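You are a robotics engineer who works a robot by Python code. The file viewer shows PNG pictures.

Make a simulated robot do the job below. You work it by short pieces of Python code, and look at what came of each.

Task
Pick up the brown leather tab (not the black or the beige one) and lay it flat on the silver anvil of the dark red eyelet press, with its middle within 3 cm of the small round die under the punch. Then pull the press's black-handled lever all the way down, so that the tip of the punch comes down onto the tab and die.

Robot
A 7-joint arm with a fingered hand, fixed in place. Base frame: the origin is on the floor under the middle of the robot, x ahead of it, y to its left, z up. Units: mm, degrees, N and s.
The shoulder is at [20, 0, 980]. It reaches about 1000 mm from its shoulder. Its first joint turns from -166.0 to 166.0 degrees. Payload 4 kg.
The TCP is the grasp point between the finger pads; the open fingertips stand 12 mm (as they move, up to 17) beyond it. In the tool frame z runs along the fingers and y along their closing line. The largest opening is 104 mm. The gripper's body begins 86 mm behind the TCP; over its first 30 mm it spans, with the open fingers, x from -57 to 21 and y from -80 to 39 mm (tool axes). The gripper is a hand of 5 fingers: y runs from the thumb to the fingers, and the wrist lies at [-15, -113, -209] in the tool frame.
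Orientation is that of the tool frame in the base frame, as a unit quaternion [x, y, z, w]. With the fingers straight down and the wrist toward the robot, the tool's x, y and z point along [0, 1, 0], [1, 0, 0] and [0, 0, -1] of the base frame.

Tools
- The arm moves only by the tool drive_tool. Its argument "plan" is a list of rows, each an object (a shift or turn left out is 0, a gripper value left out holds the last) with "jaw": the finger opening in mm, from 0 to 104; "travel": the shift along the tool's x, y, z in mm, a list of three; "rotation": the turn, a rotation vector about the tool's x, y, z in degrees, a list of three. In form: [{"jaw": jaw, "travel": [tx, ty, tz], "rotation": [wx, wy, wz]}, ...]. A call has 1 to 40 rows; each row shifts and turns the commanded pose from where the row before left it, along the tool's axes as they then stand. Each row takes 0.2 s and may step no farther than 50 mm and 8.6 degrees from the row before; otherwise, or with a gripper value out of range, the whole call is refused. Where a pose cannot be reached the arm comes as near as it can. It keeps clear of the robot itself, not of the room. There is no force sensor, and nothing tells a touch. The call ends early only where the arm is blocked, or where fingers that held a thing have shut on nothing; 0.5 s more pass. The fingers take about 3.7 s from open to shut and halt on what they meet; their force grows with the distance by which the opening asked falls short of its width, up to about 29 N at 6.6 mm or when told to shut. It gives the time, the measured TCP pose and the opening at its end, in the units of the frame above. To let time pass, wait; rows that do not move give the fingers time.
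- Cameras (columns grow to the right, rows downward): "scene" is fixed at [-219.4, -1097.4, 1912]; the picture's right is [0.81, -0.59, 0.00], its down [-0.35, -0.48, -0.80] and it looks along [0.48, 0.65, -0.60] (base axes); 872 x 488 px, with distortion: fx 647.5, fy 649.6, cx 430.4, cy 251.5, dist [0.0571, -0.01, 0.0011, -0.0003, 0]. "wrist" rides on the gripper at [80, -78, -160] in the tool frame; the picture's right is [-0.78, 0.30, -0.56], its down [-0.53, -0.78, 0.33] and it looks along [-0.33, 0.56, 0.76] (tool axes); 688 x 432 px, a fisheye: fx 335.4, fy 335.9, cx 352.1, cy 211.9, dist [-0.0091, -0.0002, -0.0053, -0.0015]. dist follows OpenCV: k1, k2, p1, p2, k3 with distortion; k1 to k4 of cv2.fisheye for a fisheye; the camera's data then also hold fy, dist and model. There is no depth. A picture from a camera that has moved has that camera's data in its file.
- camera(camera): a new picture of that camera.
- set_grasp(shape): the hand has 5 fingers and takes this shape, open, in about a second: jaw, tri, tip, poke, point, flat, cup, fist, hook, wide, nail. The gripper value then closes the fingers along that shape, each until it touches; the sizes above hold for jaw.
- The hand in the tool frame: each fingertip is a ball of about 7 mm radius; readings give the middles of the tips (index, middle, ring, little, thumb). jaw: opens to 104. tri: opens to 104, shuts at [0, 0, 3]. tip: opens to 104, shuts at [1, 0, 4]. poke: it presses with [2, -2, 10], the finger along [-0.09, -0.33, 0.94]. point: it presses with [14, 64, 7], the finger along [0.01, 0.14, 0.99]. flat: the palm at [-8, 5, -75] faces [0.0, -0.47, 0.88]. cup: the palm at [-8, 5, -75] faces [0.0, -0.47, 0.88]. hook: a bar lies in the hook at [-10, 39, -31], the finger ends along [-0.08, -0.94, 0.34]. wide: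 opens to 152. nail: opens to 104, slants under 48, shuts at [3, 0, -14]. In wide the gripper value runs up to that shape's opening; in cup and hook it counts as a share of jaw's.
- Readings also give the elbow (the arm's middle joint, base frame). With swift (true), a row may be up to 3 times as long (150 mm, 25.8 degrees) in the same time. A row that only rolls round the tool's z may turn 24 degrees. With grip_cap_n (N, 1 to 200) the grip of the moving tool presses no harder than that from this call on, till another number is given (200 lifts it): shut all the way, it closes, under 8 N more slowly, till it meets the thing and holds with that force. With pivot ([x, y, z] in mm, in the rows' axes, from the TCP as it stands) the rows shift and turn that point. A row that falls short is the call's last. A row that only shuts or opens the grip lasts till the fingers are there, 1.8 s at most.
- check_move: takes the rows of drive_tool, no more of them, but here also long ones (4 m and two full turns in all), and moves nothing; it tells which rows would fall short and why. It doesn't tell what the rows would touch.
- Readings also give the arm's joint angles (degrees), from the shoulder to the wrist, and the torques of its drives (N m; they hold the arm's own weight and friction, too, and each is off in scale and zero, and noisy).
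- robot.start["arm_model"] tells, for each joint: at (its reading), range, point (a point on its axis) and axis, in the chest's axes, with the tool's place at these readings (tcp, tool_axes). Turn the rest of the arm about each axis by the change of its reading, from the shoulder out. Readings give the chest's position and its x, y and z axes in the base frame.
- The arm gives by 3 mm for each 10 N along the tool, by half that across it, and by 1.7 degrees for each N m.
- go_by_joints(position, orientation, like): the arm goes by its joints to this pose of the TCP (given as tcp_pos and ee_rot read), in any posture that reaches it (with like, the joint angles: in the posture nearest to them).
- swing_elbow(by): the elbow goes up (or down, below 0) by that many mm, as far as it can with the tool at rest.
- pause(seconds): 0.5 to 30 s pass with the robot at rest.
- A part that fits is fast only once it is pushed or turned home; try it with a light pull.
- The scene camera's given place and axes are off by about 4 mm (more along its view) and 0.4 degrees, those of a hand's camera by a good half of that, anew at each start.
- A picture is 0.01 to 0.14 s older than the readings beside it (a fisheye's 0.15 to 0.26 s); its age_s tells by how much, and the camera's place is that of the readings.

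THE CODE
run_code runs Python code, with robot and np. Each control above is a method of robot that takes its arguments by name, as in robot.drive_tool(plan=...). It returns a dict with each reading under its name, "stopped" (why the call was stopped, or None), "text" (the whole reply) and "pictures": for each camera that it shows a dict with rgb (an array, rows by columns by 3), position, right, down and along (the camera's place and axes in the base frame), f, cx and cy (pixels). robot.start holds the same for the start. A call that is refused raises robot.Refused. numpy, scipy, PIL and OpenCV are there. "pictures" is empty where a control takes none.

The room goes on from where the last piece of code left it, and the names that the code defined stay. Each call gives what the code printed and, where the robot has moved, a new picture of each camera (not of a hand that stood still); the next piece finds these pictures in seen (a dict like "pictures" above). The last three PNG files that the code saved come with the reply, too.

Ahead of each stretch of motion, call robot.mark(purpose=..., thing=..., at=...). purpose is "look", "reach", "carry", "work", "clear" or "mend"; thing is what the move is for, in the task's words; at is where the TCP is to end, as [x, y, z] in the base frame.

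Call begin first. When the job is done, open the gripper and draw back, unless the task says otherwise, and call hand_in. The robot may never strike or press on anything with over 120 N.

Request:
begin()

```text
The code runs in /workdir/runs/start0.
clock: 0.0
tcp_pos: [353.4, -9.1, 1371.2]
ee_rot: [0.707, 0.707, 0.001, 0.0]
finger_gap: 103.6
shape: jaw
fingertips: [[5.5, 58.1, 2.7], [-11.4, 59.3, 4.1], [-28.1, 58.7, 0.3], [-43.5, 57.2, -19.1], [0.2, -58.7, 1.9]]
joint angles: [-61.0, -19.2, -36.2, 65.3, -24.7, 93.6, 13.0]
joint torques: [0.14, 1.31, 1.43, -7.86, -0.21, -0.98, 0.01]
elbow: [-39.7, -110.4, 1339.6]
chest position: [0.5, 0.6, 980.7]
chest axes: [[1.0, 0.0, 0.0], [0.0, 1.0, 0.0], [0.0, 0.0, 1.0]]
at 0 s; pictures: scene, wrist
```

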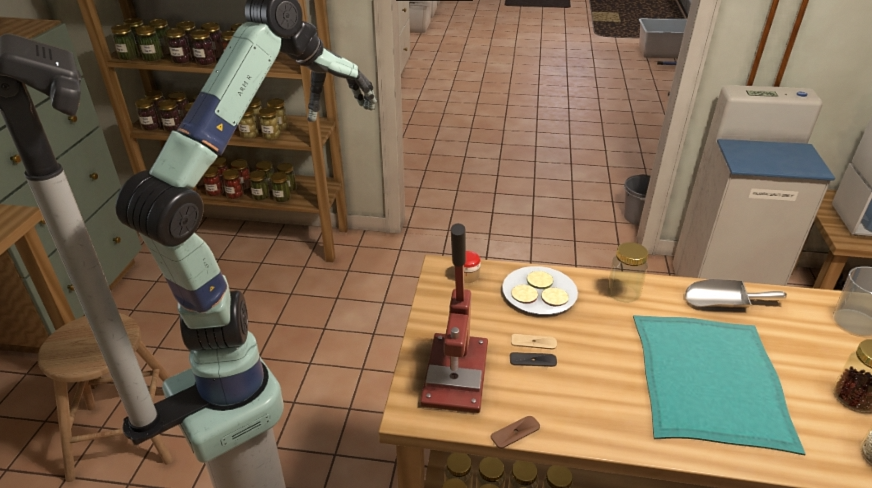

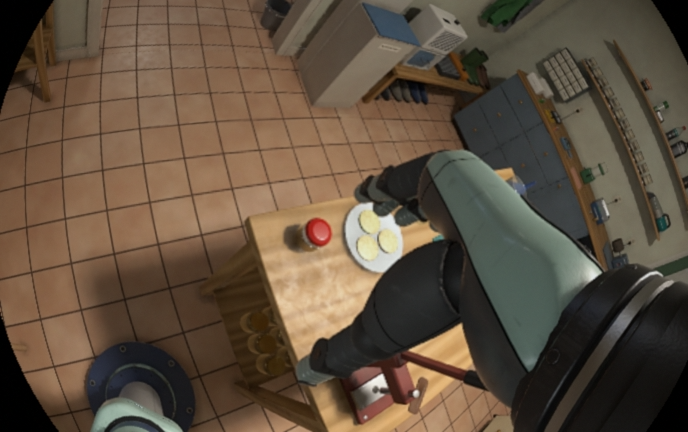

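```python
import cv2, json
from PIL import Image
s=robot.start
print(s.keys())
for k,v in s.items():
    if k not in('pictures',): print(k, v)
for k,p in s['pictures'].items():
    print(k,{a:(b if a!='rgb' else b.shape) for a,b in p.items()})
def crop(p,x0,y0,x1,y1,sc,name):
    im=p['rgb'] if isinstance(p,dict) else p
    c=cv2.resize(im[y0:y1,x0:x1],None,fx=sc,fy=sc,interpolation=cv2.INTER_CUBIC)
    Image.fromarray(c).save(name)
S0=s['pictures']['scene'];W0=s['pictures']['wrist']
crop(S0,390,210,600,470,4,'a.png')
crop(W0,300,320,500,432,6,'b.png')
```

```text
dict_keys(['stopped', 'text', 'clock', 'tcp_pos', 'ee_rot', 'finger_gap', 'shape', 'fingertips', 'joint angles', 'joint torques', 'elbow', 'chest position', 'chest axes', 'pictures', 'arm_model'])
stopped None
text clock: 0.0
tcp_pos: [353.4, -9.1, 1371.2]
ee_rot: [0.707, 0.707, 0.001, 0.0]
finger_gap: 103.6
shape: jaw
fingertips: [[5.5, 58.1, 2.7], [-11.4, 59.3, 4.1], [-28.1, 58.7, 0.3], [-43.5, 57.2, -19.1], [0.2, -58.7, 1.9]]
joint angles: [-61.0, -19.2, -36.2, 65.3, -24.7, 93.6, 13.0]
joint torques: [0.14, 1.31, 1.43, -7.86, -0.21, -0.98, 0.01]
elbow: [-39.7, -110.4, 1339.6]
chest position: [0.5, 0.6, 980.7]
chest axes: [[1.0, 0.0, 0.0], [0.0, 1.0, 0.0], [0.0, 0.0, 1.0]]
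clock 0.0
tcp_pos [353.4, -9.1, 1371.2]
ee_rot [0.707, 0.707, 0.001, 0.0]
finger_gap 103.6
shape jaw
fingertips [[5.5, 58.1, 2.7], [-11.4, 59.3, 4.1], [-28.1, 58.7, 0.3], [-43.5, 57.2, -19.1], [0.2, -58.7, 1.9]]
joint angles [-61.0, -19.2, -36.2, 65.3, -24.7, 93.6, 13.0]
joint torques [0.14, 1.31, 1.43, -7.86, -0.21, -0.98, 0.01]
elbow [-39.7, -110.4, 1339.6]
chest position [0.5, 0.6, 980.7]
chest axes [[1.0, 0.0, 0.0], [0.0, 1.0, 0.0], [0.0, 0.0, 1.0]]
arm_model {'at': [-61.01, -19.2, -36.25, 65.31, -24.68, 93.59, 13.04], 'range': [[-164.0, 164.0], [-84.0, 118.0], [-147.0, 147.0], [2.0, 152.0], [-164.0, 164.0], [-115.0, 115.0], [-172.0, 172.0]], 'point': [[20.0, 0.0, -190.0], [20.0, 0.0, 0.0], [1.8, -32.8, 107.7], [-40.6, -109.3, 358.9], [49.3, -82.0, 436.1], [240.1, -23.9, 600.3], [282.3, -23.9, 544.4]], 'axis': [[0.0, 0.0, -1.0], [-0.8747, 0.4846, 0.0], [-0.1594, -0.2877, 0.9444], [-0.4348, 0.8793, 0.1945], [0.7387, 0.2247, 0.6354], [-0.1801, 0.9743, -0.1353], [0.602, 0.0004, -0.7985]], 'slides': [False, False, False, False, False, False, False], 'tcp': [353.7, -8.8, 391.1], 'tool_axes': [[0.0001, 1.0, 0.0006], [1.0, -0.0001, 0.0002], [0.0002, 0.0006, -1.0]]}
scene {'position': array([ -219.4, -1097.4,  1912. ]), 'right': array([ 0.8057, -0.5924,  0.    ]), 'down': array([-0.353 , -0.4802, -0.803 ]), 'along': array([ 0.4757,  0.647 , -0.596 ]), 'f': 647.5, 'cx': 430.4, 'cy': 251.5, 'fy': 649.6, 'dist': array([ 0.0571, -0.01  ,  0.0011, -0.0003,  0.    ]), 'model': 'radial', 'age_s': 0.085, 'rgb': (488, 872, 3)}
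wrist {'position': array([ 276.8,   70.9, 1530.5]), 'right': array([ 0.2967, -0.7765,  0.5558]), 'down': array([-0.7771, -0.5346, -0.332 ]), 'along': array([ 0.555 , -0.3334, -0.7621]), 'f': 335.4, 'cx': 352.1, 'cy': 211.9, 'fy': 335.9, 'dist': array([-0.0091, -0.0002, -0.0053, -0.0015]), 'model': 'fisheye', 'age_s': 0.168, 'rgb': (432, 688, 3)}
at 0 s; pictures: a.png, b.png
```

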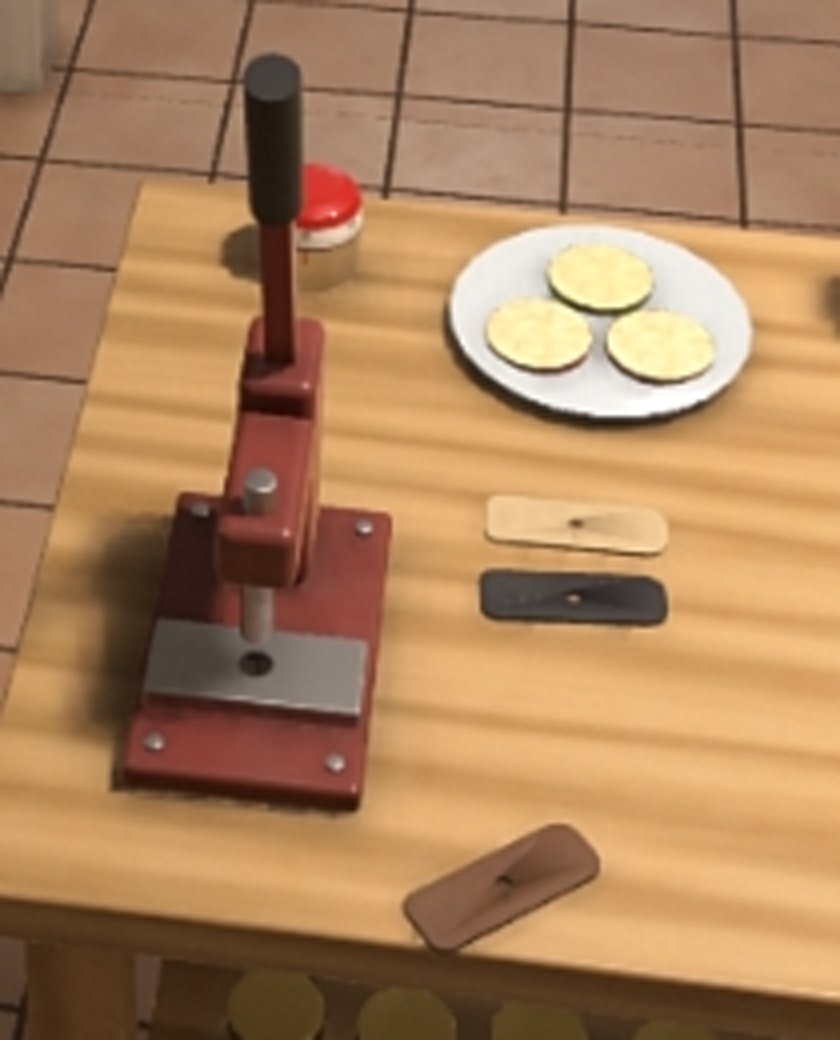

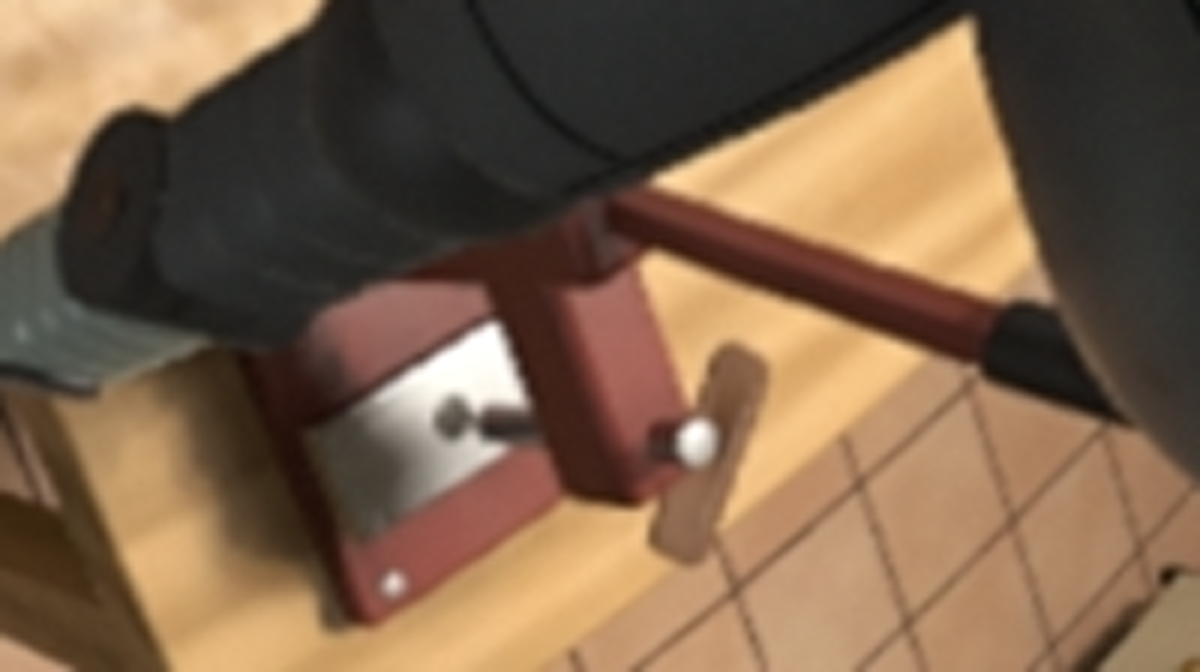

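```python
from scipy.spatial.transform import Rotation as R
def K(p): return np.array([[p['f'],0,p['cx']],[0,p['fy'],p['cy']],[0,0,1.]])
def Rc(p): return np.array([p['right'],p['down'],p['along']]).T
def ray(p,uv):
    uv=np.array(uv,float).reshape(1,1,2)
    if p['model']=='fisheye': n=cv2.fisheye.undistortPoints(uv,K(p),np.array(p['dist']))
    else: n=cv2.undistortPoints(uv,K(p),np.array(p['dist']))
    d=Rc(p)@np.array([n[0,0,0],n[0,0,1],1]); return np.array(p['position'],float),d/np.linalg.norm(d)
def proj(p,X):
    X=np.array(X,float).reshape(-1,3); c=(X-p['position'])@Rc(p)
    if p['model']=='fisheye': u,_=cv2.fisheye.projectPoints(c.reshape(-1,1,3),np.zeros(3),np.zeros(3),K(p),np.array(p['dist']))
    else: u,_=cv2.projectPoints(c,np.zeros(3),np.zeros(3),K(p),np.array(p['dist']))
    return u.reshape(-1,2)
def onz(p,uv,z):
    o,d=ray(p,uv); return o+d*(z-o[2])/d[2]
def tri(*obs):
    A=np.zeros((3,3));b=np.zeros(3);rs=[ray(p,uv) for p,uv in obs]
    for o,d in rs:
        M=np.eye(3)-np.outer(d,d);A+=M;b+=M@o
    X=np.linalg.solve(A,b)
    return X.round(1),[round(float(np.linalg.norm(np.cross(X-o,d))),1) for o,d in rs]
np.set_printoptions(suppress=True,precision=2)
def cs(x0,y0,sc): return lambda u,v:(x0+(u+.5)/sc-.5,y0+(v+.5)/sc-.5)
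a=cs(390,210,4);b=cs(300,320,6)
for n,u,v in [('die',(256,663),(454,417)),('ramtop',(260,481),(697,440)),('bolt FL',(154,742),(393,583)),('base FL',(126,768),(366,622)),('anvil FL',(143,697),(362,542)),('anvil BL',(160,620),(303,430)),('tab',(503,886),(710,452)),('handle start',(276,212),(1000,343)),('punch tip',(257,634),(482,422))]:
    print(n,tri((S0,a(*u)),(W0,b(*v))))
print('table corner',tri((S0,a(142,182)),(W0,(248,218))))
print('red lid',tri((S0,a(320,195)),(W0,(319,232))))
print('slice',tri((S0,a(600,276)),(W0,(369,221))),tri((S0,a(538,332)),(W0,(367,247))),tri((S0,a(660,345)),(W0,(388,241))))
crop(S0,480,400,555,460,12,'a.png')
crop(S0,405,280,505,420,8,'b.png')
crop(W0,200,150,550,432,3,'c.png')
```

```text
die (array([ 356.9, -394.5,  927.3]), [0.9, 0.9])
ramtop (array([ 357.2, -394.2, 1053. ]), [1.9, 1.9])
bolt FL (array([ 290. , -398.4,  917.4]), [0.9, 0.9])
base FL (array([ 272.9, -398.1,  909.7]), [0.7, 0.7])
anvil FL (array([ 300.8, -375.3,  922.3]), [1.6, 1.6])
anvil BL (array([ 336. , -337.7,  921.8]), [1.1, 1.1])
tab (array([ 381.5, -554.6,  899.2]), [0.8, 0.8])
handle start (array([ 384.5, -367.1, 1186.3]), [2.5, 2.5])
punch tip (array([ 357. , -393.1,  946.4]), [0.1, 0.1])
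table corner (array([576.8,   7.5, 890.1]), [1.0, 1.0])
red lid (array([ 611.1, -130.3,  947.2]), [0.5, 0.5])
slice (array([ 736.5, -253.9,  905.7]), [1.5, 1.5]) (array([ 668.5, -271.3,  906.4]), [1.4, 1.4]) (array([ 717.7, -323.6,  907.4]), [1.3, 1.3])
at 0 s; pictures: a.png, b.png, c.png
```

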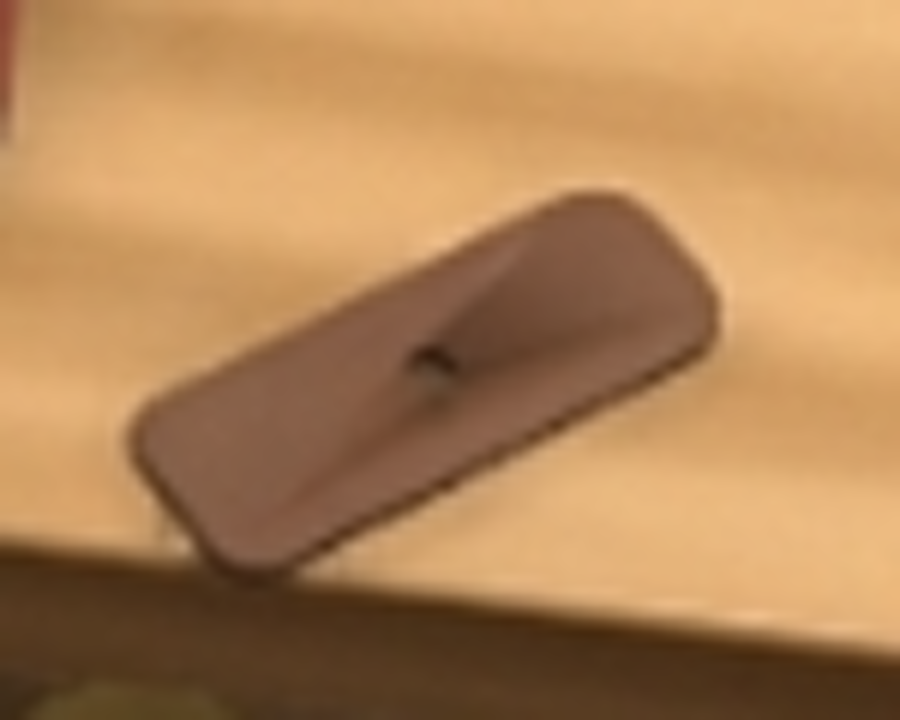

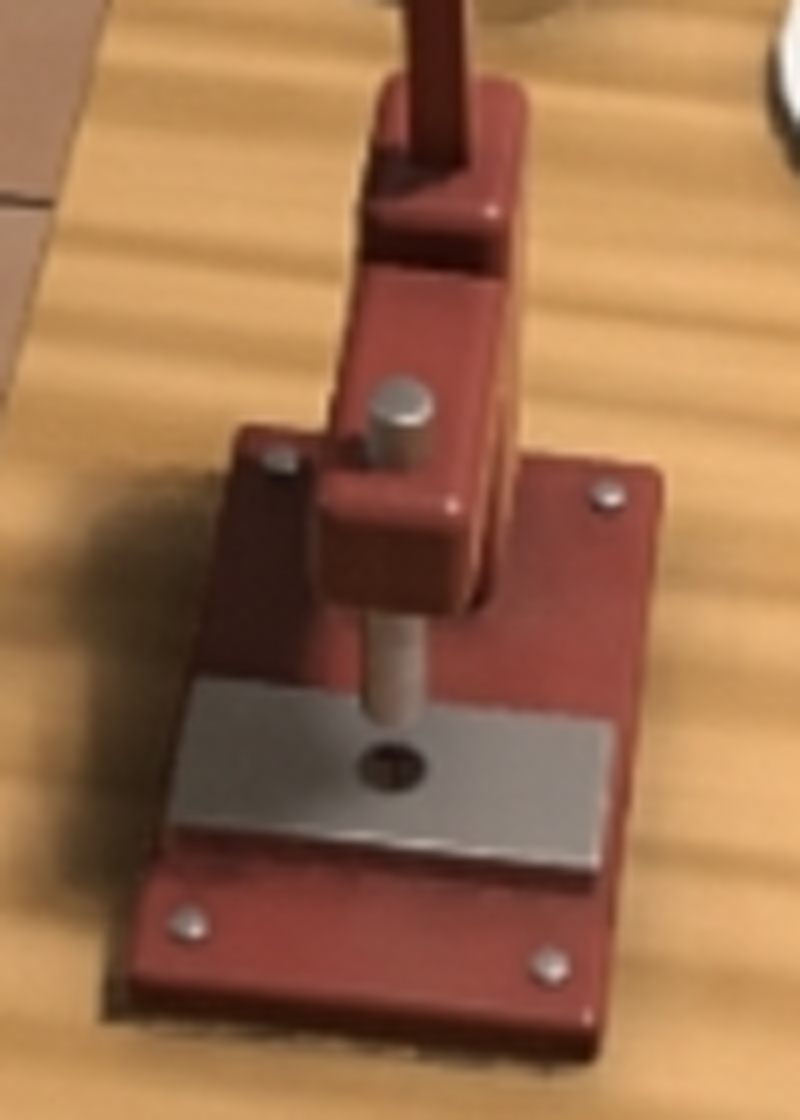

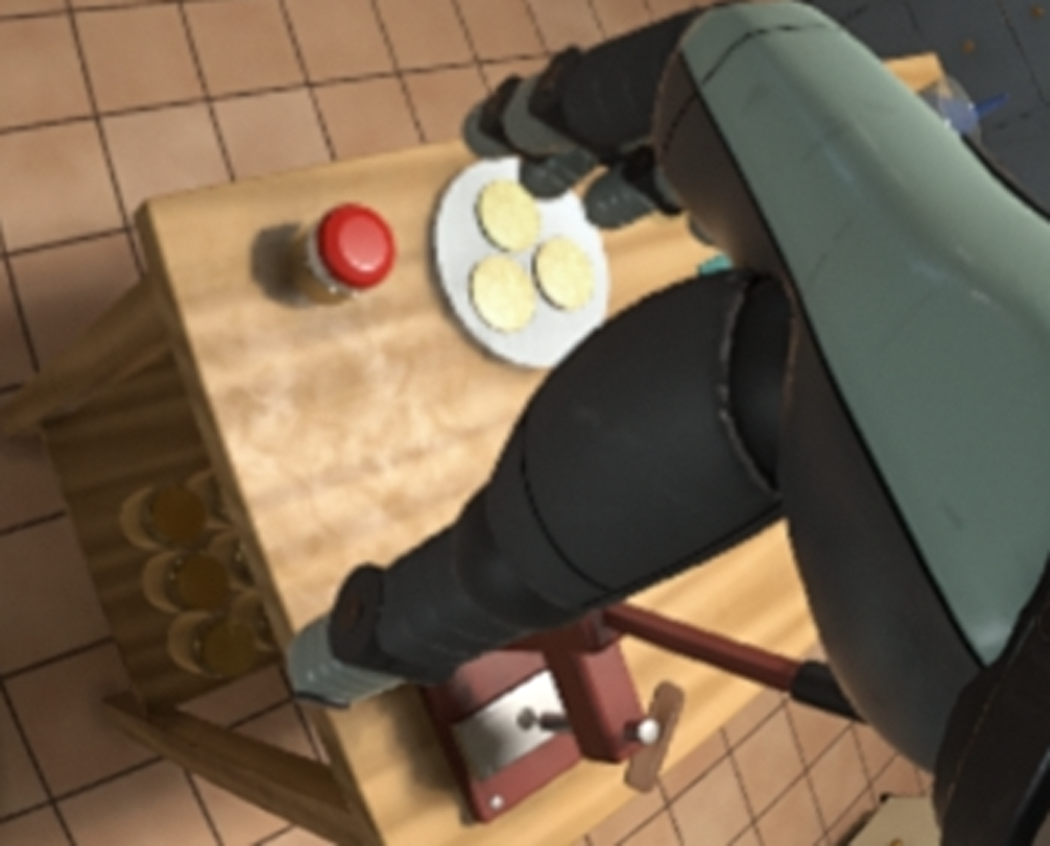

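```python
t=cs(480,400,12);q=cs(405,280,8)
for z in (894,899):
  P=[onz(S0,t(*u),z) for u in [(112,425),(606,168),(745,322),(240,590),(433,362)]]
  print(np.array(P)); print([np.linalg.norm(P[i]-P[(i+1)%4]) for i in range(4)]); d=(P[1]+P[2]-P[0]-P[3]);print(np.degrees(np.arctan2(d[1],d[0])))
print('anvil');A=np.array([onz(S0,q(*u),923) for u in [(165,823),(600,866),(614,718),(196,679),(392,767)]]);print(A)
d=A[1]-A[0];print(np.linalg.norm(d),np.degrees(np.arctan2(d[1],d[0])));d=A[2]-A[1];print(np.linalg.norm(d),np.degrees(np.arctan2(d[1],d[0])))
print('base');B=np.array([onz(S0,q(*u),911) for u in [(130,975),(603,1025),(665,466),(238,425)]]);print(B)
print('table edge',np.array([onz(S0,u,895) for u in [(380,433),(425,256),t(0,540),t(900,655),(800,482)]]))
print('other tabs',onz(S0,(533,359),898),onz(S0,(534,341),898))
# press frame
D=np.array([357,-394.3,923.]);ang=np.radians(-43.5)
U=np.array([np.cos(ang),np.sin(ang),0]);F=np.array([np.sin(ang),-np.cos(ang),0]);Z=np.array([0,0,1.])
def onpl(p,uv,P0,n):
    o,d=ray(p,uv);return o+d*((P0-o)@n)/(d@n)
def pf(X): X=np.array(X)-D;return np.array([X@U,X@F,X[...,2]+D[2]]).T
print(U,F)
for n,v in [('lever root',(610,207)),('lever mid',(800,270)),('handle start',(995,338)),('handle far',(1110,380)),('ram top',(697,440)),('punch',(482,422))]:
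    print(n,pf(onpl(W0,b(*v),D,U)))
for n,v in [('lever root',(281,360)),('handle start',(276,212)),('handle top',(272,77)),('ramtop',(260,481))]:
    o,d=ray(S0,a(*v)); print(n,[pf(onpl(S0,a(*v),D+F*f,F)) for f in (-80,-40,0)])
```

```text
[[ 336.98 -528.67  894.  ]
 [ 435.42 -537.72  894.  ]
 [ 432.1  -573.3   894.  ]
 [ 332.95 -563.82  894.  ]
 [ 386.32 -549.65  894.  ]]
[np.float64(98.85613589717556), np.float64(35.728166184304875), np.float64(99.59968914133239), np.float64(35.38806317717381)]
-5.357091811088168
[[ 334.24 -531.46  899.  ]
 [ 432.2  -540.47  899.  ]
 [ 428.9  -575.87  899.  ]
 [ 330.23 -566.44  899.  ]
 [ 383.34 -552.34  899.  ]]
[np.float64(98.37059495465502), np.float64(35.552684032122514), np.float64(99.11049616912544), np.float64(35.21425147198141)]
-5.35709181108807
anvil
[[ 300.71 -372.35  923.  ]
 [ 379.85 -447.83  923.  ]
 [ 414.46 -412.01  923.  ]
 [ 335.86 -337.56  923.  ]
 [ 358.18 -391.45  923.  ]]
109.36449488285133 -43.63824865893831
49.80468864221703 45.99272233666241
base
[[ 271.26 -398.17  911.  ]
 [ 355.37 -479.09  911.  ]
 [ 493.14 -340.78  911.  ]
 [ 408.18 -258.5   911.  ]]
table edge [[ 172.04 -402.79  895.  ]
 [ 569.32   -0.85  895.  ]
 [ 308.24 -535.34  895.  ]
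 [ 406.65 -632.79  895.  ]
 [ 714.91 -922.72  895.  ]]
other tabs [ 538.94 -437.23  898.  ] [ 578.52 -398.94  898.  ]
[ 0.73 -0.69  0.  ] [-0.69 -0.73  0.  ]
lever root [   0.    -89.79 1057.96]
lever mid [   0.    -66.83 1127.49]
handle start [   0.    -43.31 1189.11]
handle far [  -0.    -29.08 1222.15]
ram top [  -0.     -2.21 1055.83]
punch [  0.    -0.14 945.02]
lever root [array([   1.3 ,  -80.  , 1059.48]), array([   3.92,  -40.  , 1094.04]), array([   6.54,   -0.  , 1128.6 ])]
handle start [array([  -3.62,  -80.  , 1152.38]), array([  -0.8 ,  -40.  , 1183.17]), array([   2.02,   -0.  , 1213.96])]
handle top [array([  -7.52,  -80.  , 1230.61]), array([  -4.54,  -40.  , 1258.23]), array([  -1.57,   -0.  , 1285.85])]
ramtop [array([ -7.43, -80.  , 975.8 ]), array([  -4.46,  -40.  , 1013.75]), array([  -1.49,   -0.  , 1051.7 ])]
at 0 s; pictures: none, as the robot has not moved
```

```python
AM=s['arm_model'];CH=np.array([0,0,980.])
def fk(qd):
    Rm=np.eye(3);tt=np.zeros(3);pts=[];axs=[]
    for i in range(7):
        p=np.array(AM['point'][i]);ax=np.array(AM['axis'][i]);ax=ax/np.linalg.norm(ax)
        pts.append(Rm@p+tt+CH);axs.append(Rm@ax)
        r=R.from_rotvec(ax*np.radians(qd[i]-AM['at'][i])).as_matrix()
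        tt=Rm@(p-r@p)+tt;Rm=Rm@r
    return Rm@np.array(AM['tcp'])+tt+CH,Rm@np.array(AM['tool_axes']).T,np.array(pts),np.array(axs)
p,Rm,pts,axs=fk(s['joint angles']);print(p,pts)
def overlay(pic,box,sc,name,P=(),L=(),C=()):
    x0,y0,x1,y1=box
    c=cv2.resize(pic['rgb'][y0:y1,x0:x1],None,fx=sc,fy=sc,interpolation=cv2.INTER_CUBIC).copy()
    f=lambda X:((proj(pic,X)-[x0,y0]+.5)*sc-.5)
    for X in P: cv2.circle(c,tuple(int(v) for v in f(X)[0].round()),2,(0,255,0),-1)
    for l in L: cv2.polylines(c,[f(l).round().astype(np.int32)],False,(0,255,255),1)
    for X,r in C:
        dd=(np.array(X)-pic['position'])@pic['along'];cv2.circle(c,tuple(int(v) for v in f(X)[0].round()),int(r*pic['f']/dd*sc),(255,255,0),1)
    Image.fromarray(c).save(name)
overlay(S0,(100,0,400,260),4,'a.png',P=list(pts)+[p+Rm@np.array(f) for f in s['fingertips']]+[W0['position']],C=[(pts[5],40),(pts[3],50)])
def PW(u,f,z): return D+U*u+F*f+Z*(z-D[2])
def box(u0,u1,f0,f1,z0,z1):
    L=[[PW(u0,f0,z),PW(u1,f0,z),PW(u1,f1,z),PW(u0,f1,z),PW(u0,f0,z)] for z in (z0,z1)]
    return L+[[PW(u,f,z0),PW(u,f,z1)] for u in(u0,u1) for f in (f0,f1)]
LL=box(-18,18,-70,18,1000,1035)+box(-18,18,-112,-68,911,1055)+box(-55,55,-25,25,911,923)
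overlay(S0,(405,280,505,420),8,'b.png',L=LL)
overlay(W0,(300,320,500,432),6,'c.png',L=LL)
```

```text
[ 353.58   -8.66 1371.23] [[  20.      0.    790.  ]
 [  20.      0.    980.  ]
 [   1.79  -32.8  1087.7 ]
 [ -40.62 -109.29 1338.9 ]
 [  49.23  -81.93 1416.13]
 [ 239.93  -23.7  1580.41]
 [ 282.15  -23.71 1524.52]]
at 0 s; pictures: a.png, b.png, c.png
```

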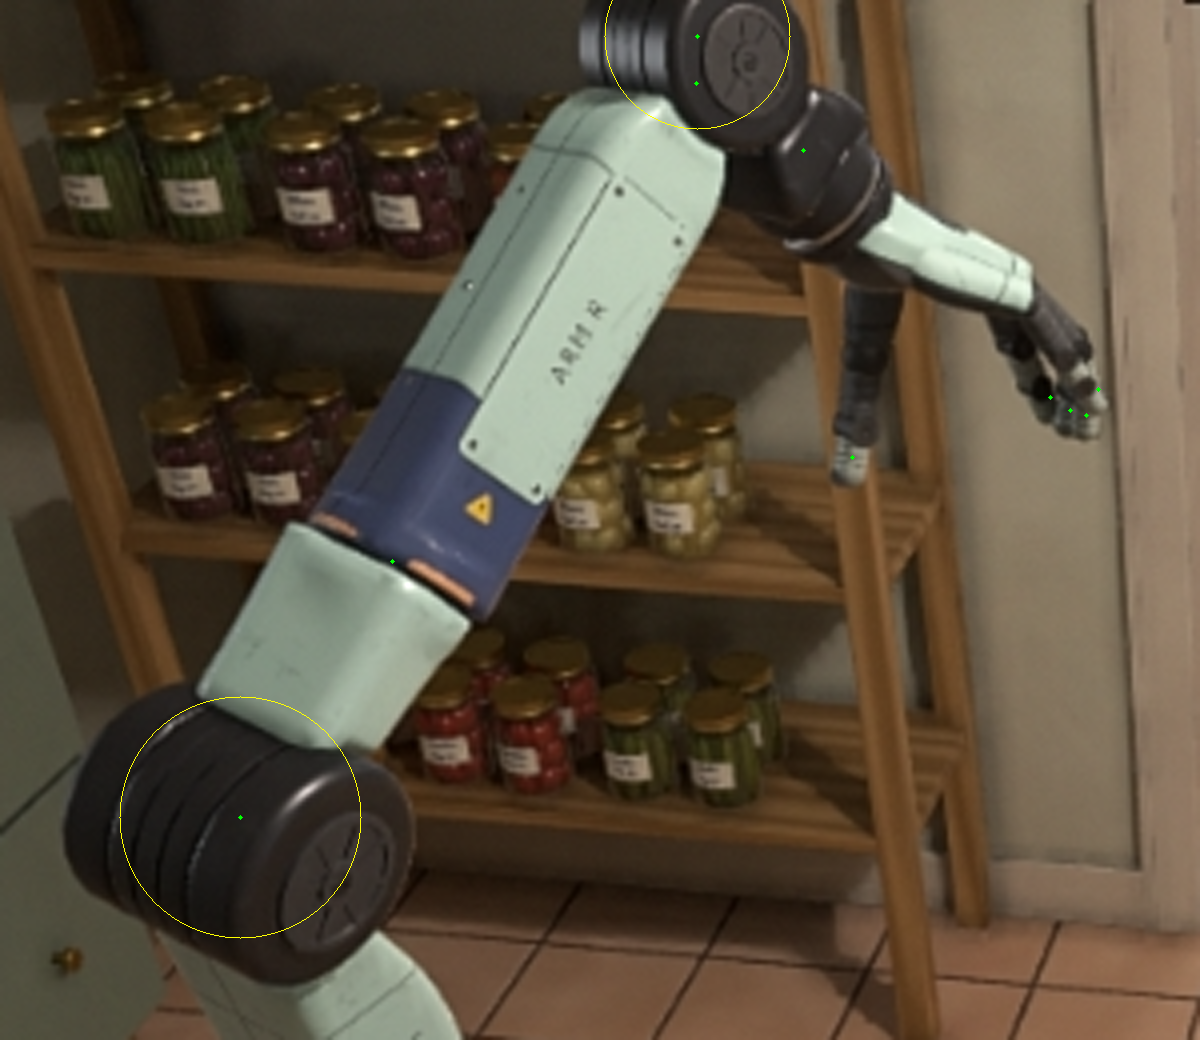

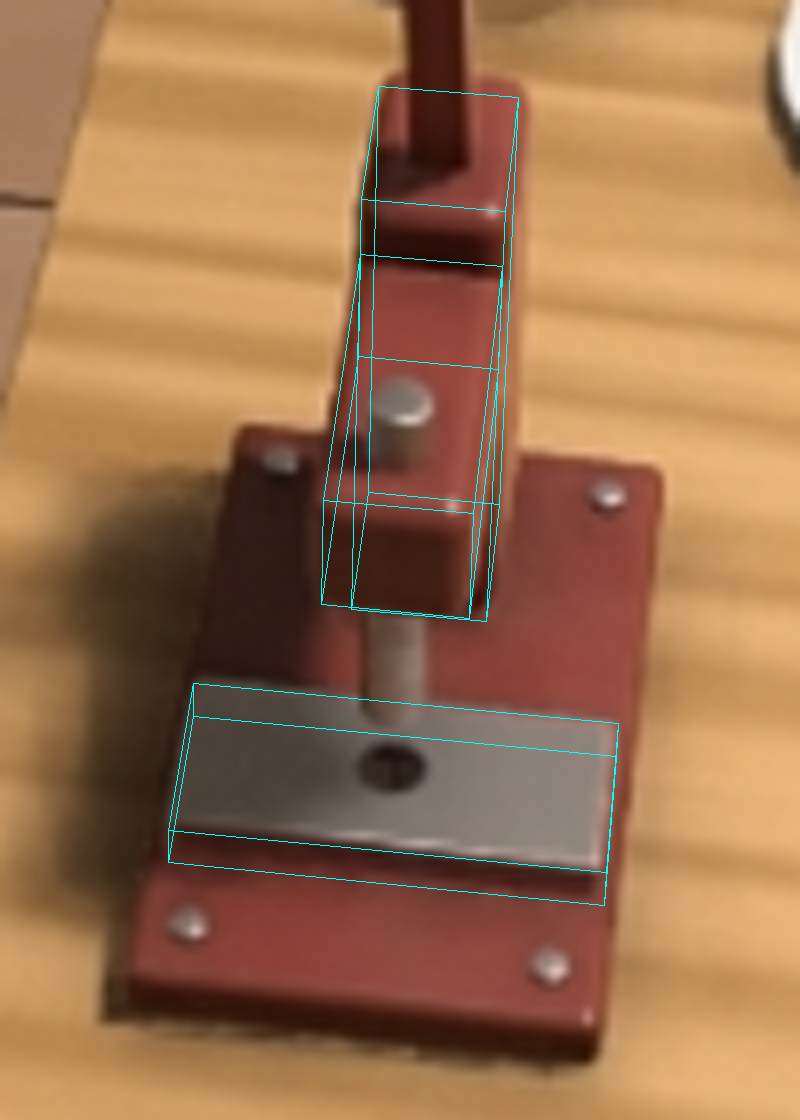

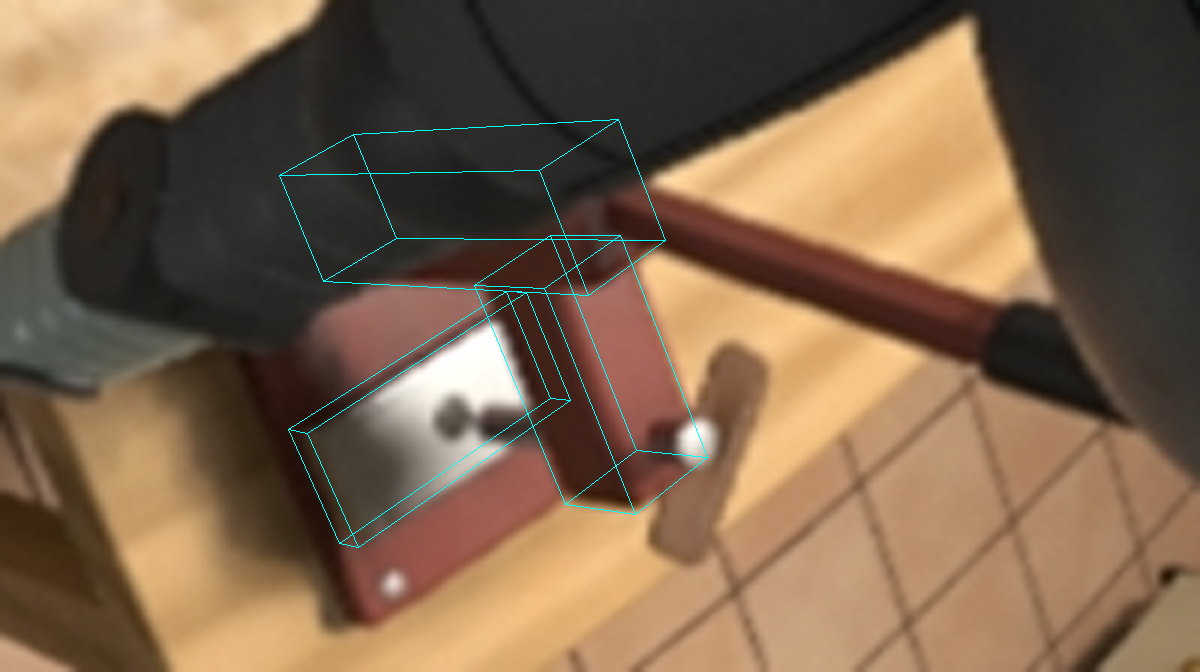

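```python
robot.mark(purpose="reach",thing="brown leather tab",at=[355,-549,897])
r=robot.set_grasp(shape='nail');print(r['text'])
from scipy.optimize import least_squares
RG=np.array(AM['range'])
def ori(yaw,tilt=0,pitch=0):
    y=np.array([np.cos(np.radians(yaw)),np.sin(np.radians(yaw)),0]);z=-Z;x=np.cross(y,z)
    return np.array([x,y,z]).T@R.from_euler('YX',[tilt,pitch],degrees=True).as_matrix()
def ik(p,Rm,q0,elb=None):
    def f(q):
        pp,RR,pts,_=fk(q)
        e=[*(pp-p),*(200*R.from_matrix(RR@Rm.T).as_rotvec()),*(0.003*(q-q0))]
        if elb is not None: e.append(0.1*(pts[3][2]-elb))
        return e
    o=least_squares(f,np.clip(q0,RG[:,0]+.1,RG[:,1]-.1),bounds=(RG[:,0],RG[:,1]));return o.x,np.linalg.norm(o.fun[:6])
q0=np.array(s['joint angles'])
for nm,p_,R_ in [('pick',np.array([355,-549,895.]),ori(-95.4)),('pick t',np.array([355,-549,895.]),ori(-95.4,10)),('A',PW(40,0,923),ori(46.5,10)),('B',PW(0,40,923),ori(-43.5,10))]:
    qq,e=ik(p_,R_,q0);print(nm,qq,e,fk(qq)[2][3],pf(fk(qq)[2][5]))
```

```text
clock: 0.9
tcp_pos: [353.3, -9.1, 1371.3]
ee_rot: [0.707, 0.707, 0.001, 0.0]
finger_gap: 103.0
shape: nail
fingertips: [[-0.4, 58.1, 3.4], [-8.5, -3.3, -42.6], [-25.1, -8.3, -50.7], [-35.7, -8.7, -55.6], [0.2, -58.7, 1.9]]
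joint angles: [-61.0, -19.2, -36.2, 65.3, -24.7, 93.6, 13.1]
joint torques: [0.02, 1.52, 1.21, -7.93, -0.17, -0.93, -0.01]
elbow: [-39.7, -110.4, 1339.6]
chest position: [0.5, 0.6, 980.7]
chest axes: [[1.0, 0.0, 0.0], [0.0, 1.0, 0.0], [0.0, 0.0, 1.0]]
pick [ -85.    -60.41 -103.98   85.04  -96.41   75.77   87.09] 0.0004998213593091771 [  -8.8  -329.21 1167.67] [  23.13   33.52 1104.24]
pick t [ -78.61  -62.   -100.08   90.37  -99.22   68.52   93.22] 0.000607650564193742 [ -46.24 -328.95 1158.41] [  -5.28   55.8  1098.45]
A [-89.36 -82.72 -76.83  63.43 -50.68  99.17 -61.02] 0.0002584796299464628 [  15.8  -376.95 1028.16] [  91.07  113.51 1126.49]
B [-58.79 -51.12 -94.55 106.98 -63.    38.68  31.96] 0.00047120316980126003 [-133.3  -253.   1218.58] [-113.56   91.11 1126.44]
at 1 s; pictures: scene, wrist
```

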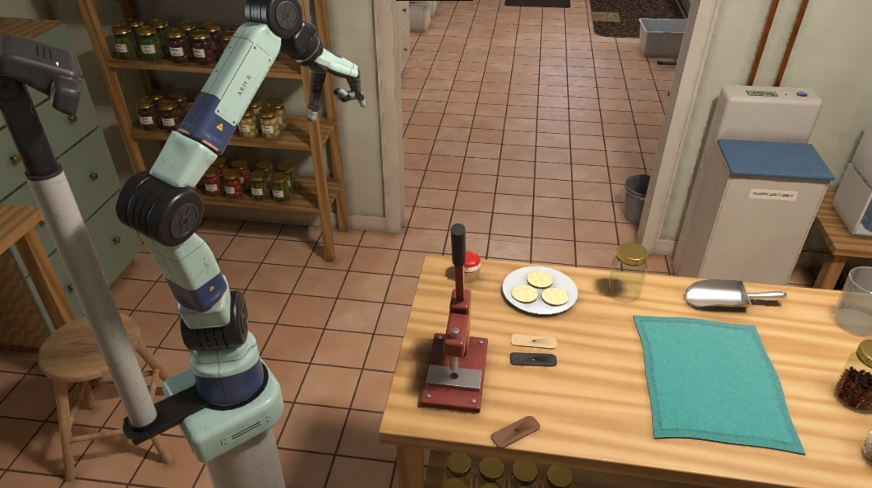

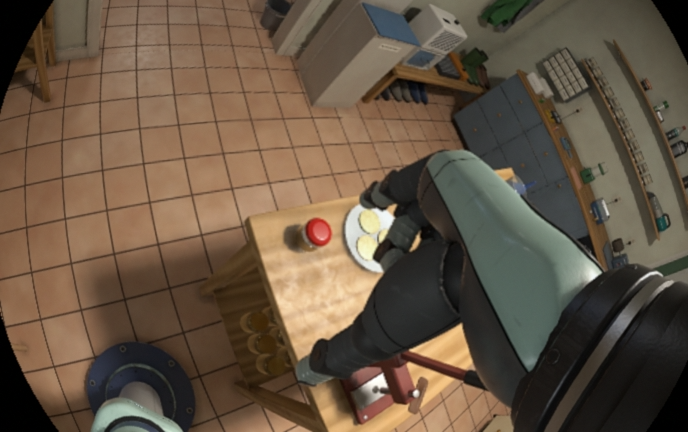

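```python
from scipy.interpolate import CubicSpline, PchipInterpolator
from scipy.spatial.transform import Slerp
cmdP=np.array(r['tcp_pos'],float);cmdR=ori(0)
def mkrows(poses,P=None,Rm=None):
    P=cmdP.copy() if P is None else P;Rm=cmdR.copy() if Rm is None else Rm;rows=[]
    for p_,R_,j in poses:
        row={'travel':[float(v) for v in Rm.T@(p_-P)],'rotation':[float(v) for v in R.from_matrix(Rm.T@R_).as_rotvec(degrees=True)]}
        if j is not None: row['jaw']=float(j)
        rows.append(row);P=p_;Rm=R_
    return rows
def go(poses,**kw):
    global cmdP,cmdR,last
    last=robot.drive_tool(plan=mkrows(poses),**kw)
    cmdP=np.array(poses[-1][0],float);cmdR=poses[-1][1]
    print(last['text']);print('cmd',cmdP,'err',np.array(last['tcp_pos'])-cmdP,R.from_matrix(cmdR.T@R.from_quat(last['ee_rot']).as_matrix()).as_rotvec(degrees=True))
    return last
def ease(n,k=0.25):
    tt=(np.arange(n)+.5)/n;v=np.minimum(1,np.minimum(tt,1-tt)/k+.1);return np.cumsum(v)/v.sum()
def path(keys,n,jaw=None,ts=None,k=.25):
    keys=np.array(keys,float)
    if ts is None:
        d=np.r_[0,np.cumsum(np.linalg.norm(np.diff(keys*[1,1,1,3,3,3],axis=0),axis=1))];ts=d/d[-1]
    sp=CubicSpline(ts,keys,bc_type='natural') if len(keys)>2 else (lambda u:keys[0]+u*(keys[1]-keys[0]))
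    return [(sp(u)[:3],ori(*sp(u)[3:]),jaw) for u in ease(n,k)]
def sdbox(X,lo,hi):
    d=np.maximum(np.array(lo)-X,X-np.array(hi));return np.linalg.norm(np.maximum(d,0),axis=-1)+np.minimum(d.max(-1),0)
def sdcap(X,A,B,r_):
    A=np.array(A,float);B=np.array(B,float);tt=np.clip((X-A)@(B-A)/((B-A)@(B-A)),0,1);return np.linalg.norm(X-A-tt[:,None]*(B-A),axis=1)-r_
def obst(X):
    X=pf(np.atleast_2d(X))
    return {'head':sdbox(X,[-20,-70,1000],[20,20,1036]),'col':sdbox(X,[-20,-114,900],[20,-66,1057]),'ram':sdbox(X,[-7,-7,944],[7,7,1055]),'lever':sdcap(X,[0,-88,1058],[0,-43,1187],9),'handle':sdcap(X,[0,-43,1187],[0,-14,1275],13),'base':sdbox(X,[-59,-133,890],[59,63,915])}
def clear(qq):
    p_,Rm,pts,axs=fk(qq);ln=lambda A,B:np.linspace(A,B,20);T=lambda v:p_+Rm@np.array(v,float)
    parts={'fore':(ln(pts[3],pts[5]),46),'wrist':(pts[5][None],56),'flange':(ln(pts[5],pts[5]+axs[6]*105),36),'cam':(ln(T([80,-78,-160]),T([0,-65,-150])),28),
      'hand':(np.array([T([x,y,z]) for x in np.linspace(-58,24,6) for y in np.linspace(-55,45,8) for z in np.linspace(-129,-35,8)]),0)}
    out=[]
    for k_,(X,r_) in parts.items():
        o=obst(X);m=min(o,key=lambda n:o[n].min());out.append((k_,m,int(o[m].min()-r_)))
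    return out
for tl in (0,6,10):
  for el in (None,1250):
    qq,e=ik(np.array([355,-549,893.]),ori(-95.4,tl),q0,el);print(tl,qq,clear(qq))
P1=path([[*cmdP,0,0,0],[275,-290,1335,-45,0,0],[255,-490,1190,-78,0,0],[325,-562,975,-95.4,0,0]],23,jaw=48)
qq=q0
for p_,R_,j in P1:
    qq,e=ik(p_,R_,qq);print(p_,qq.round(),min(clear(qq),key=lambda v:v[2]))
rows=mkrows(P1);print(max(np.linalg.norm(x['travel']) for x in rows),max(np.linalg.norm(x['rotation']) for x in rows))
print(robot.check_move(plan=rows)['text'])
```

```text
0 [ -85.    -60.62 -104.02   85.14  -96.65   75.73   87.25] [('fore', 'ram', 10), ('wrist', 'ram', 0), ('flange', 'head', 14), ('cam', 'head', 34), ('hand', 'base', 18)]
0 [ -95.07  -44.73 -129.78   85.15  -76.62   58.01   86.13] [('fore', 'ram', 10), ('wrist', 'ram', 0), ('flange', 'head', 14), ('cam', 'head', 34), ('hand', 'base', 18)]
6 [ -81.16  -61.29 -101.79   88.38  -98.02   71.24   90.93] [('fore', 'ram', 13), ('wrist', 'ram', 3), ('flange', 'head', 18), ('cam', 'head', 32), ('hand', 'base', 19)]
6 [ -90.34  -44.73 -126.22   88.39  -78.93   53.17   90.39] [('fore', 'ram', 13), ('wrist', 'ram', 3), ('flange', 'head', 18), ('cam', 'head', 32), ('hand', 'base', 19)]
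10 [ -78.62  -62.27 -100.08   90.46  -99.53   68.54   93.37] [('fore', 'ram', 18), ('wrist', 'ram', 8), ('flange', 'head', 22), ('cam', 'head', 30), ('hand', 'base', 19)]
10 [ -87.49  -44.73 -124.44   90.47  -80.53   49.64   93.39] [('fore', 'ram', 18), ('wrist', 'ram', 8), ('flange', 'head', 22), ('cam', 'head', 30), ('hand', 'base', 19)]
[ 351.07  -16.48 1371.19] [-60. -20. -36.  65. -25.  94.  13.] ('hand', 'handle', 323)
[ 346.76  -30.71 1370.97] [-59. -21. -36.  66. -27.  94.  14.] ('hand', 'handle', 308)
[ 340.39  -51.81 1370.56] [-57. -22. -35.  66. -28.  95.  15.] ('hand', 'handle', 286)
[ 332.    -79.78 1369.75] [-55. -23. -36.  67. -30.  96.  16.] ('hand', 'handle', 258)
[ 321.71 -114.6  1368.05] [-52. -24. -36.  67. -32.  96.  17.] ('hand', 'handle', 226)
[ 310.33 -154.05 1364.75] [-50. -25. -38.  67. -35.  96.  18.] ('hand', 'handle', 192)
[ 299.37 -193.49 1359.49] [-47. -26. -41.  68. -37.  96.  18.] ('hand', 'handle', 164)
[ 288.93 -232.94 1351.74] [-46. -27. -44.  68. -39.  95.  19.] ('hand', 'handle', 142)
[ 279.14 -272.37 1340.95] [-44. -27. -48.  68. -40.  93.  20.] ('hand', 'handle', 125)
[ 270.11 -311.78 1326.61] [-44. -27. -53.  69. -42.  91.  21.] ('hand', 'handle', 100)
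[ 262.22 -350.64 1308.53] [-44. -27. -59.  70. -44.  88.  23.] ('hand', 'handle', 77)
[ 256.02 -388.05 1286.82] [-46. -27. -65.  71. -46.  85.  26.] ('hand', 'handle', 75)
[ 252.1  -423.07 1261.6 ] [-49. -27. -72.  72. -48.  82.  30.] ('hand', 'handle', 86)
[ 251.04 -454.76 1232.96] [-52. -28. -79.  74. -50.  79.  34.] ('hand', 'handle', 95)
[ 253.4  -482.19 1201.03] [-57. -29. -86.  75. -54.  76.  40.] ('cam', 'handle', 60)
[ 259.71 -504.53 1165.93] [-62. -31. -92.  77. -57.  74.  46.] ('cam', 'handle', 30)
[ 269.67 -522.07 1128.09] [-66. -33. -97.  78. -61.  72.  52.] ('cam', 'handle', 18)
[ 282.51 -535.85 1088.09] [ -71.  -35. -102.   80.  -65.   70.   59.] ('cam', 'handle', 34)
[ 295.61 -545.69 1051.45] [ -76.  -38. -107.   81.  -69.   69.   65.] ('wrist', 'handle', 29)
[ 306.95 -552.52 1021.42] [ -79.  -40. -110.   81.  -72.   68.   70.] ('wrist', 'handle', 28)
[ 315.8  -557.28  998.54] [ -82.  -42. -112.   82.  -75.   68.   73.] ('wrist', 'handle', 30)
[ 321.86 -560.4   983.04] [ -84.  -44. -114.   81.  -76.   68.   76.] ('wrist', 'handle', 32)
[ 325. -562.  975.] [ -85.  -44. -115.   81.  -77.   67.   77.] ('wrist', 'handle', 33)
44.21544849294138 6.3293298928500805
every row is in reach
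fingertips at the last pose, as now bent (base frame): [[320.0, -619.0, 972.0], [316.0, -558.0, 1018.0], [301.0, -551.0, 1026.0], [290.0, -549.0, 1031.0], [331.0, -503.0, 973.0]]
at 1 s; pictures: scene, wrist
```

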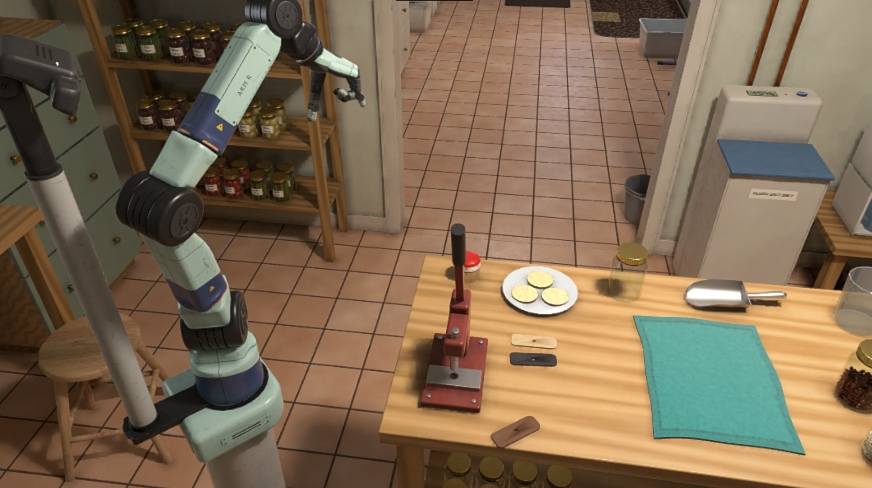

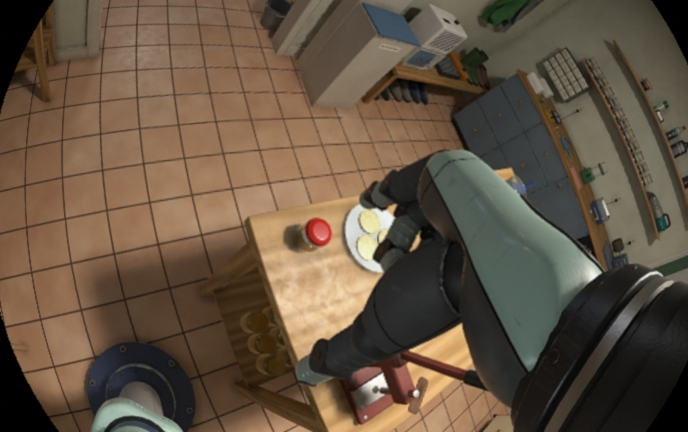

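```python
P1=path([[*cmdP,0,0,0],[260,-295,1335,-45,0,0],[240,-510,1185,-76,0,0],[322,-568,965,-95.4,0,0]],24,jaw=47)
qq=q0;mn=[]
for p_,R_,j in P1:
    qq,e=ik(p_,R_,qq);mn.append(min(clear(qq),key=lambda v:v[2]))
print(min(mn,key=lambda v:v[2]))
assert min(v[2] for v in mn)>28
robot.mark(purpose="reach",thing="brown leather tab",at=[355,-549,897])
r=go(P1)
```

```text
('cam', 'handle', 39)
clock: 6.2
tcp_pos: [322.5, -568.5, 962.9]
ee_rot: [0.999, -0.046, -0.001, -0.001]
finger_gap: 46.3
shape: nail
fingertips: [[1.8, 30.2, -13.7], [-8.9, -3.8, -46.9], [-25.2, -7.0, -54.8], [-36.2, -8.4, -61.5], [0.7, -30.6, -14.7]]
joint angles: [-85.0, -44.9, -116.2, 81.2, -76.8, 66.0, 76.5]
joint torques: [0.04, 17.01, 4.78, -7.59, -0.88, -0.33, 0.06]
elbow: [-5.3, -268.5, 1249.6]
joints allow a turn about the tool's z of: [80.0, -150.0]
chest position: [0.5, 0.6, 980.7]
chest axes: [[1.0, 0.0, 0.0], [0.0, 1.0, 0.0], [0.0, 0.0, 1.0]]
cmd [ 322. -568.  965.] err [ 0.5 -0.5 -2.1] [ 0.11 -0.12 -0.13]
at 6 s; pictures: scene, wrist
```

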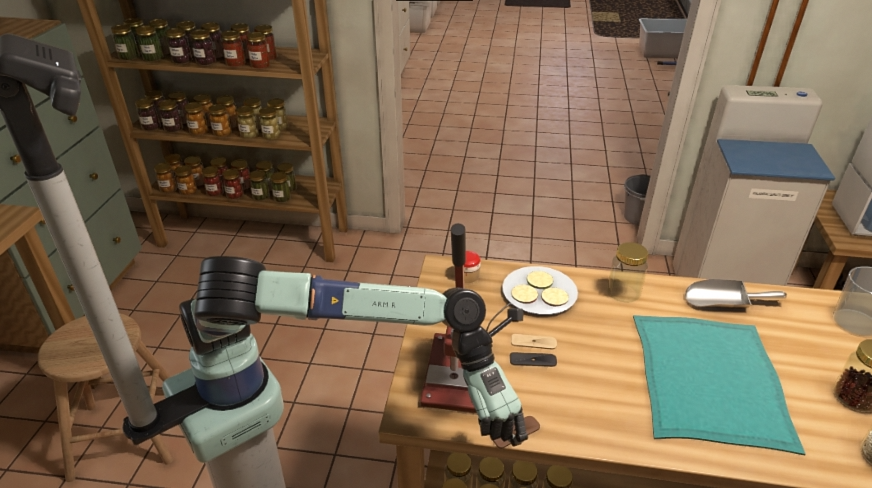

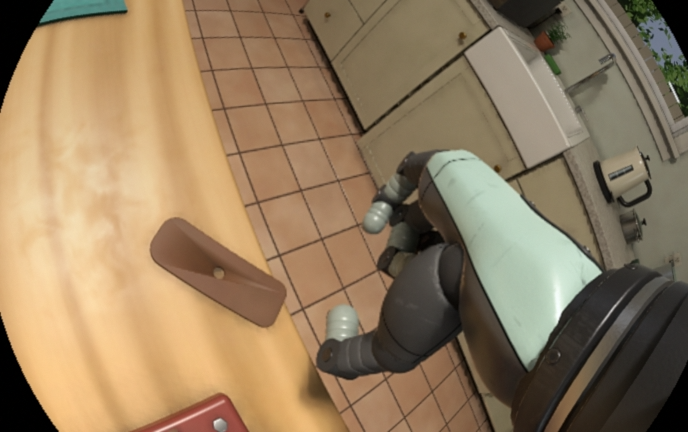

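```python
r1=robot.camera(camera='wrist');W1=r1['pictures']['wrist'];S1=robot.camera(camera='scene')['pictures']['scene'];print(r1['text'],W1['position'])
crop(W1,130,180,430,432,4,'a.png')
p_,Rm,pts,axs=fk(r['joint angles']);print(p_)
def cyl(c,ax,r_,h):
    e1=np.cross(ax,[.1,.2,1]);e1/=np.linalg.norm(e1);e2=np.cross(ax,e1);th=np.linspace(0,2*np.pi,30)[:,None]
    return [c+sg*h*ax+r_*(np.cos(th)*e1+np.sin(th)*e2) for sg in(-1,1)]
overlay(S1,(400,270,560,460),6,'b.png',P=[W1['position']],L=cyl(pts[5],axs[5],36,42))
crop(W1,300,170,430,390,5,'c.png')
```

```text
taken [ 410.6 -499.  1123.1]
[ 322.85 -568.1   963.63]
at 6 s; pictures: a.png, b.png, c.png
```

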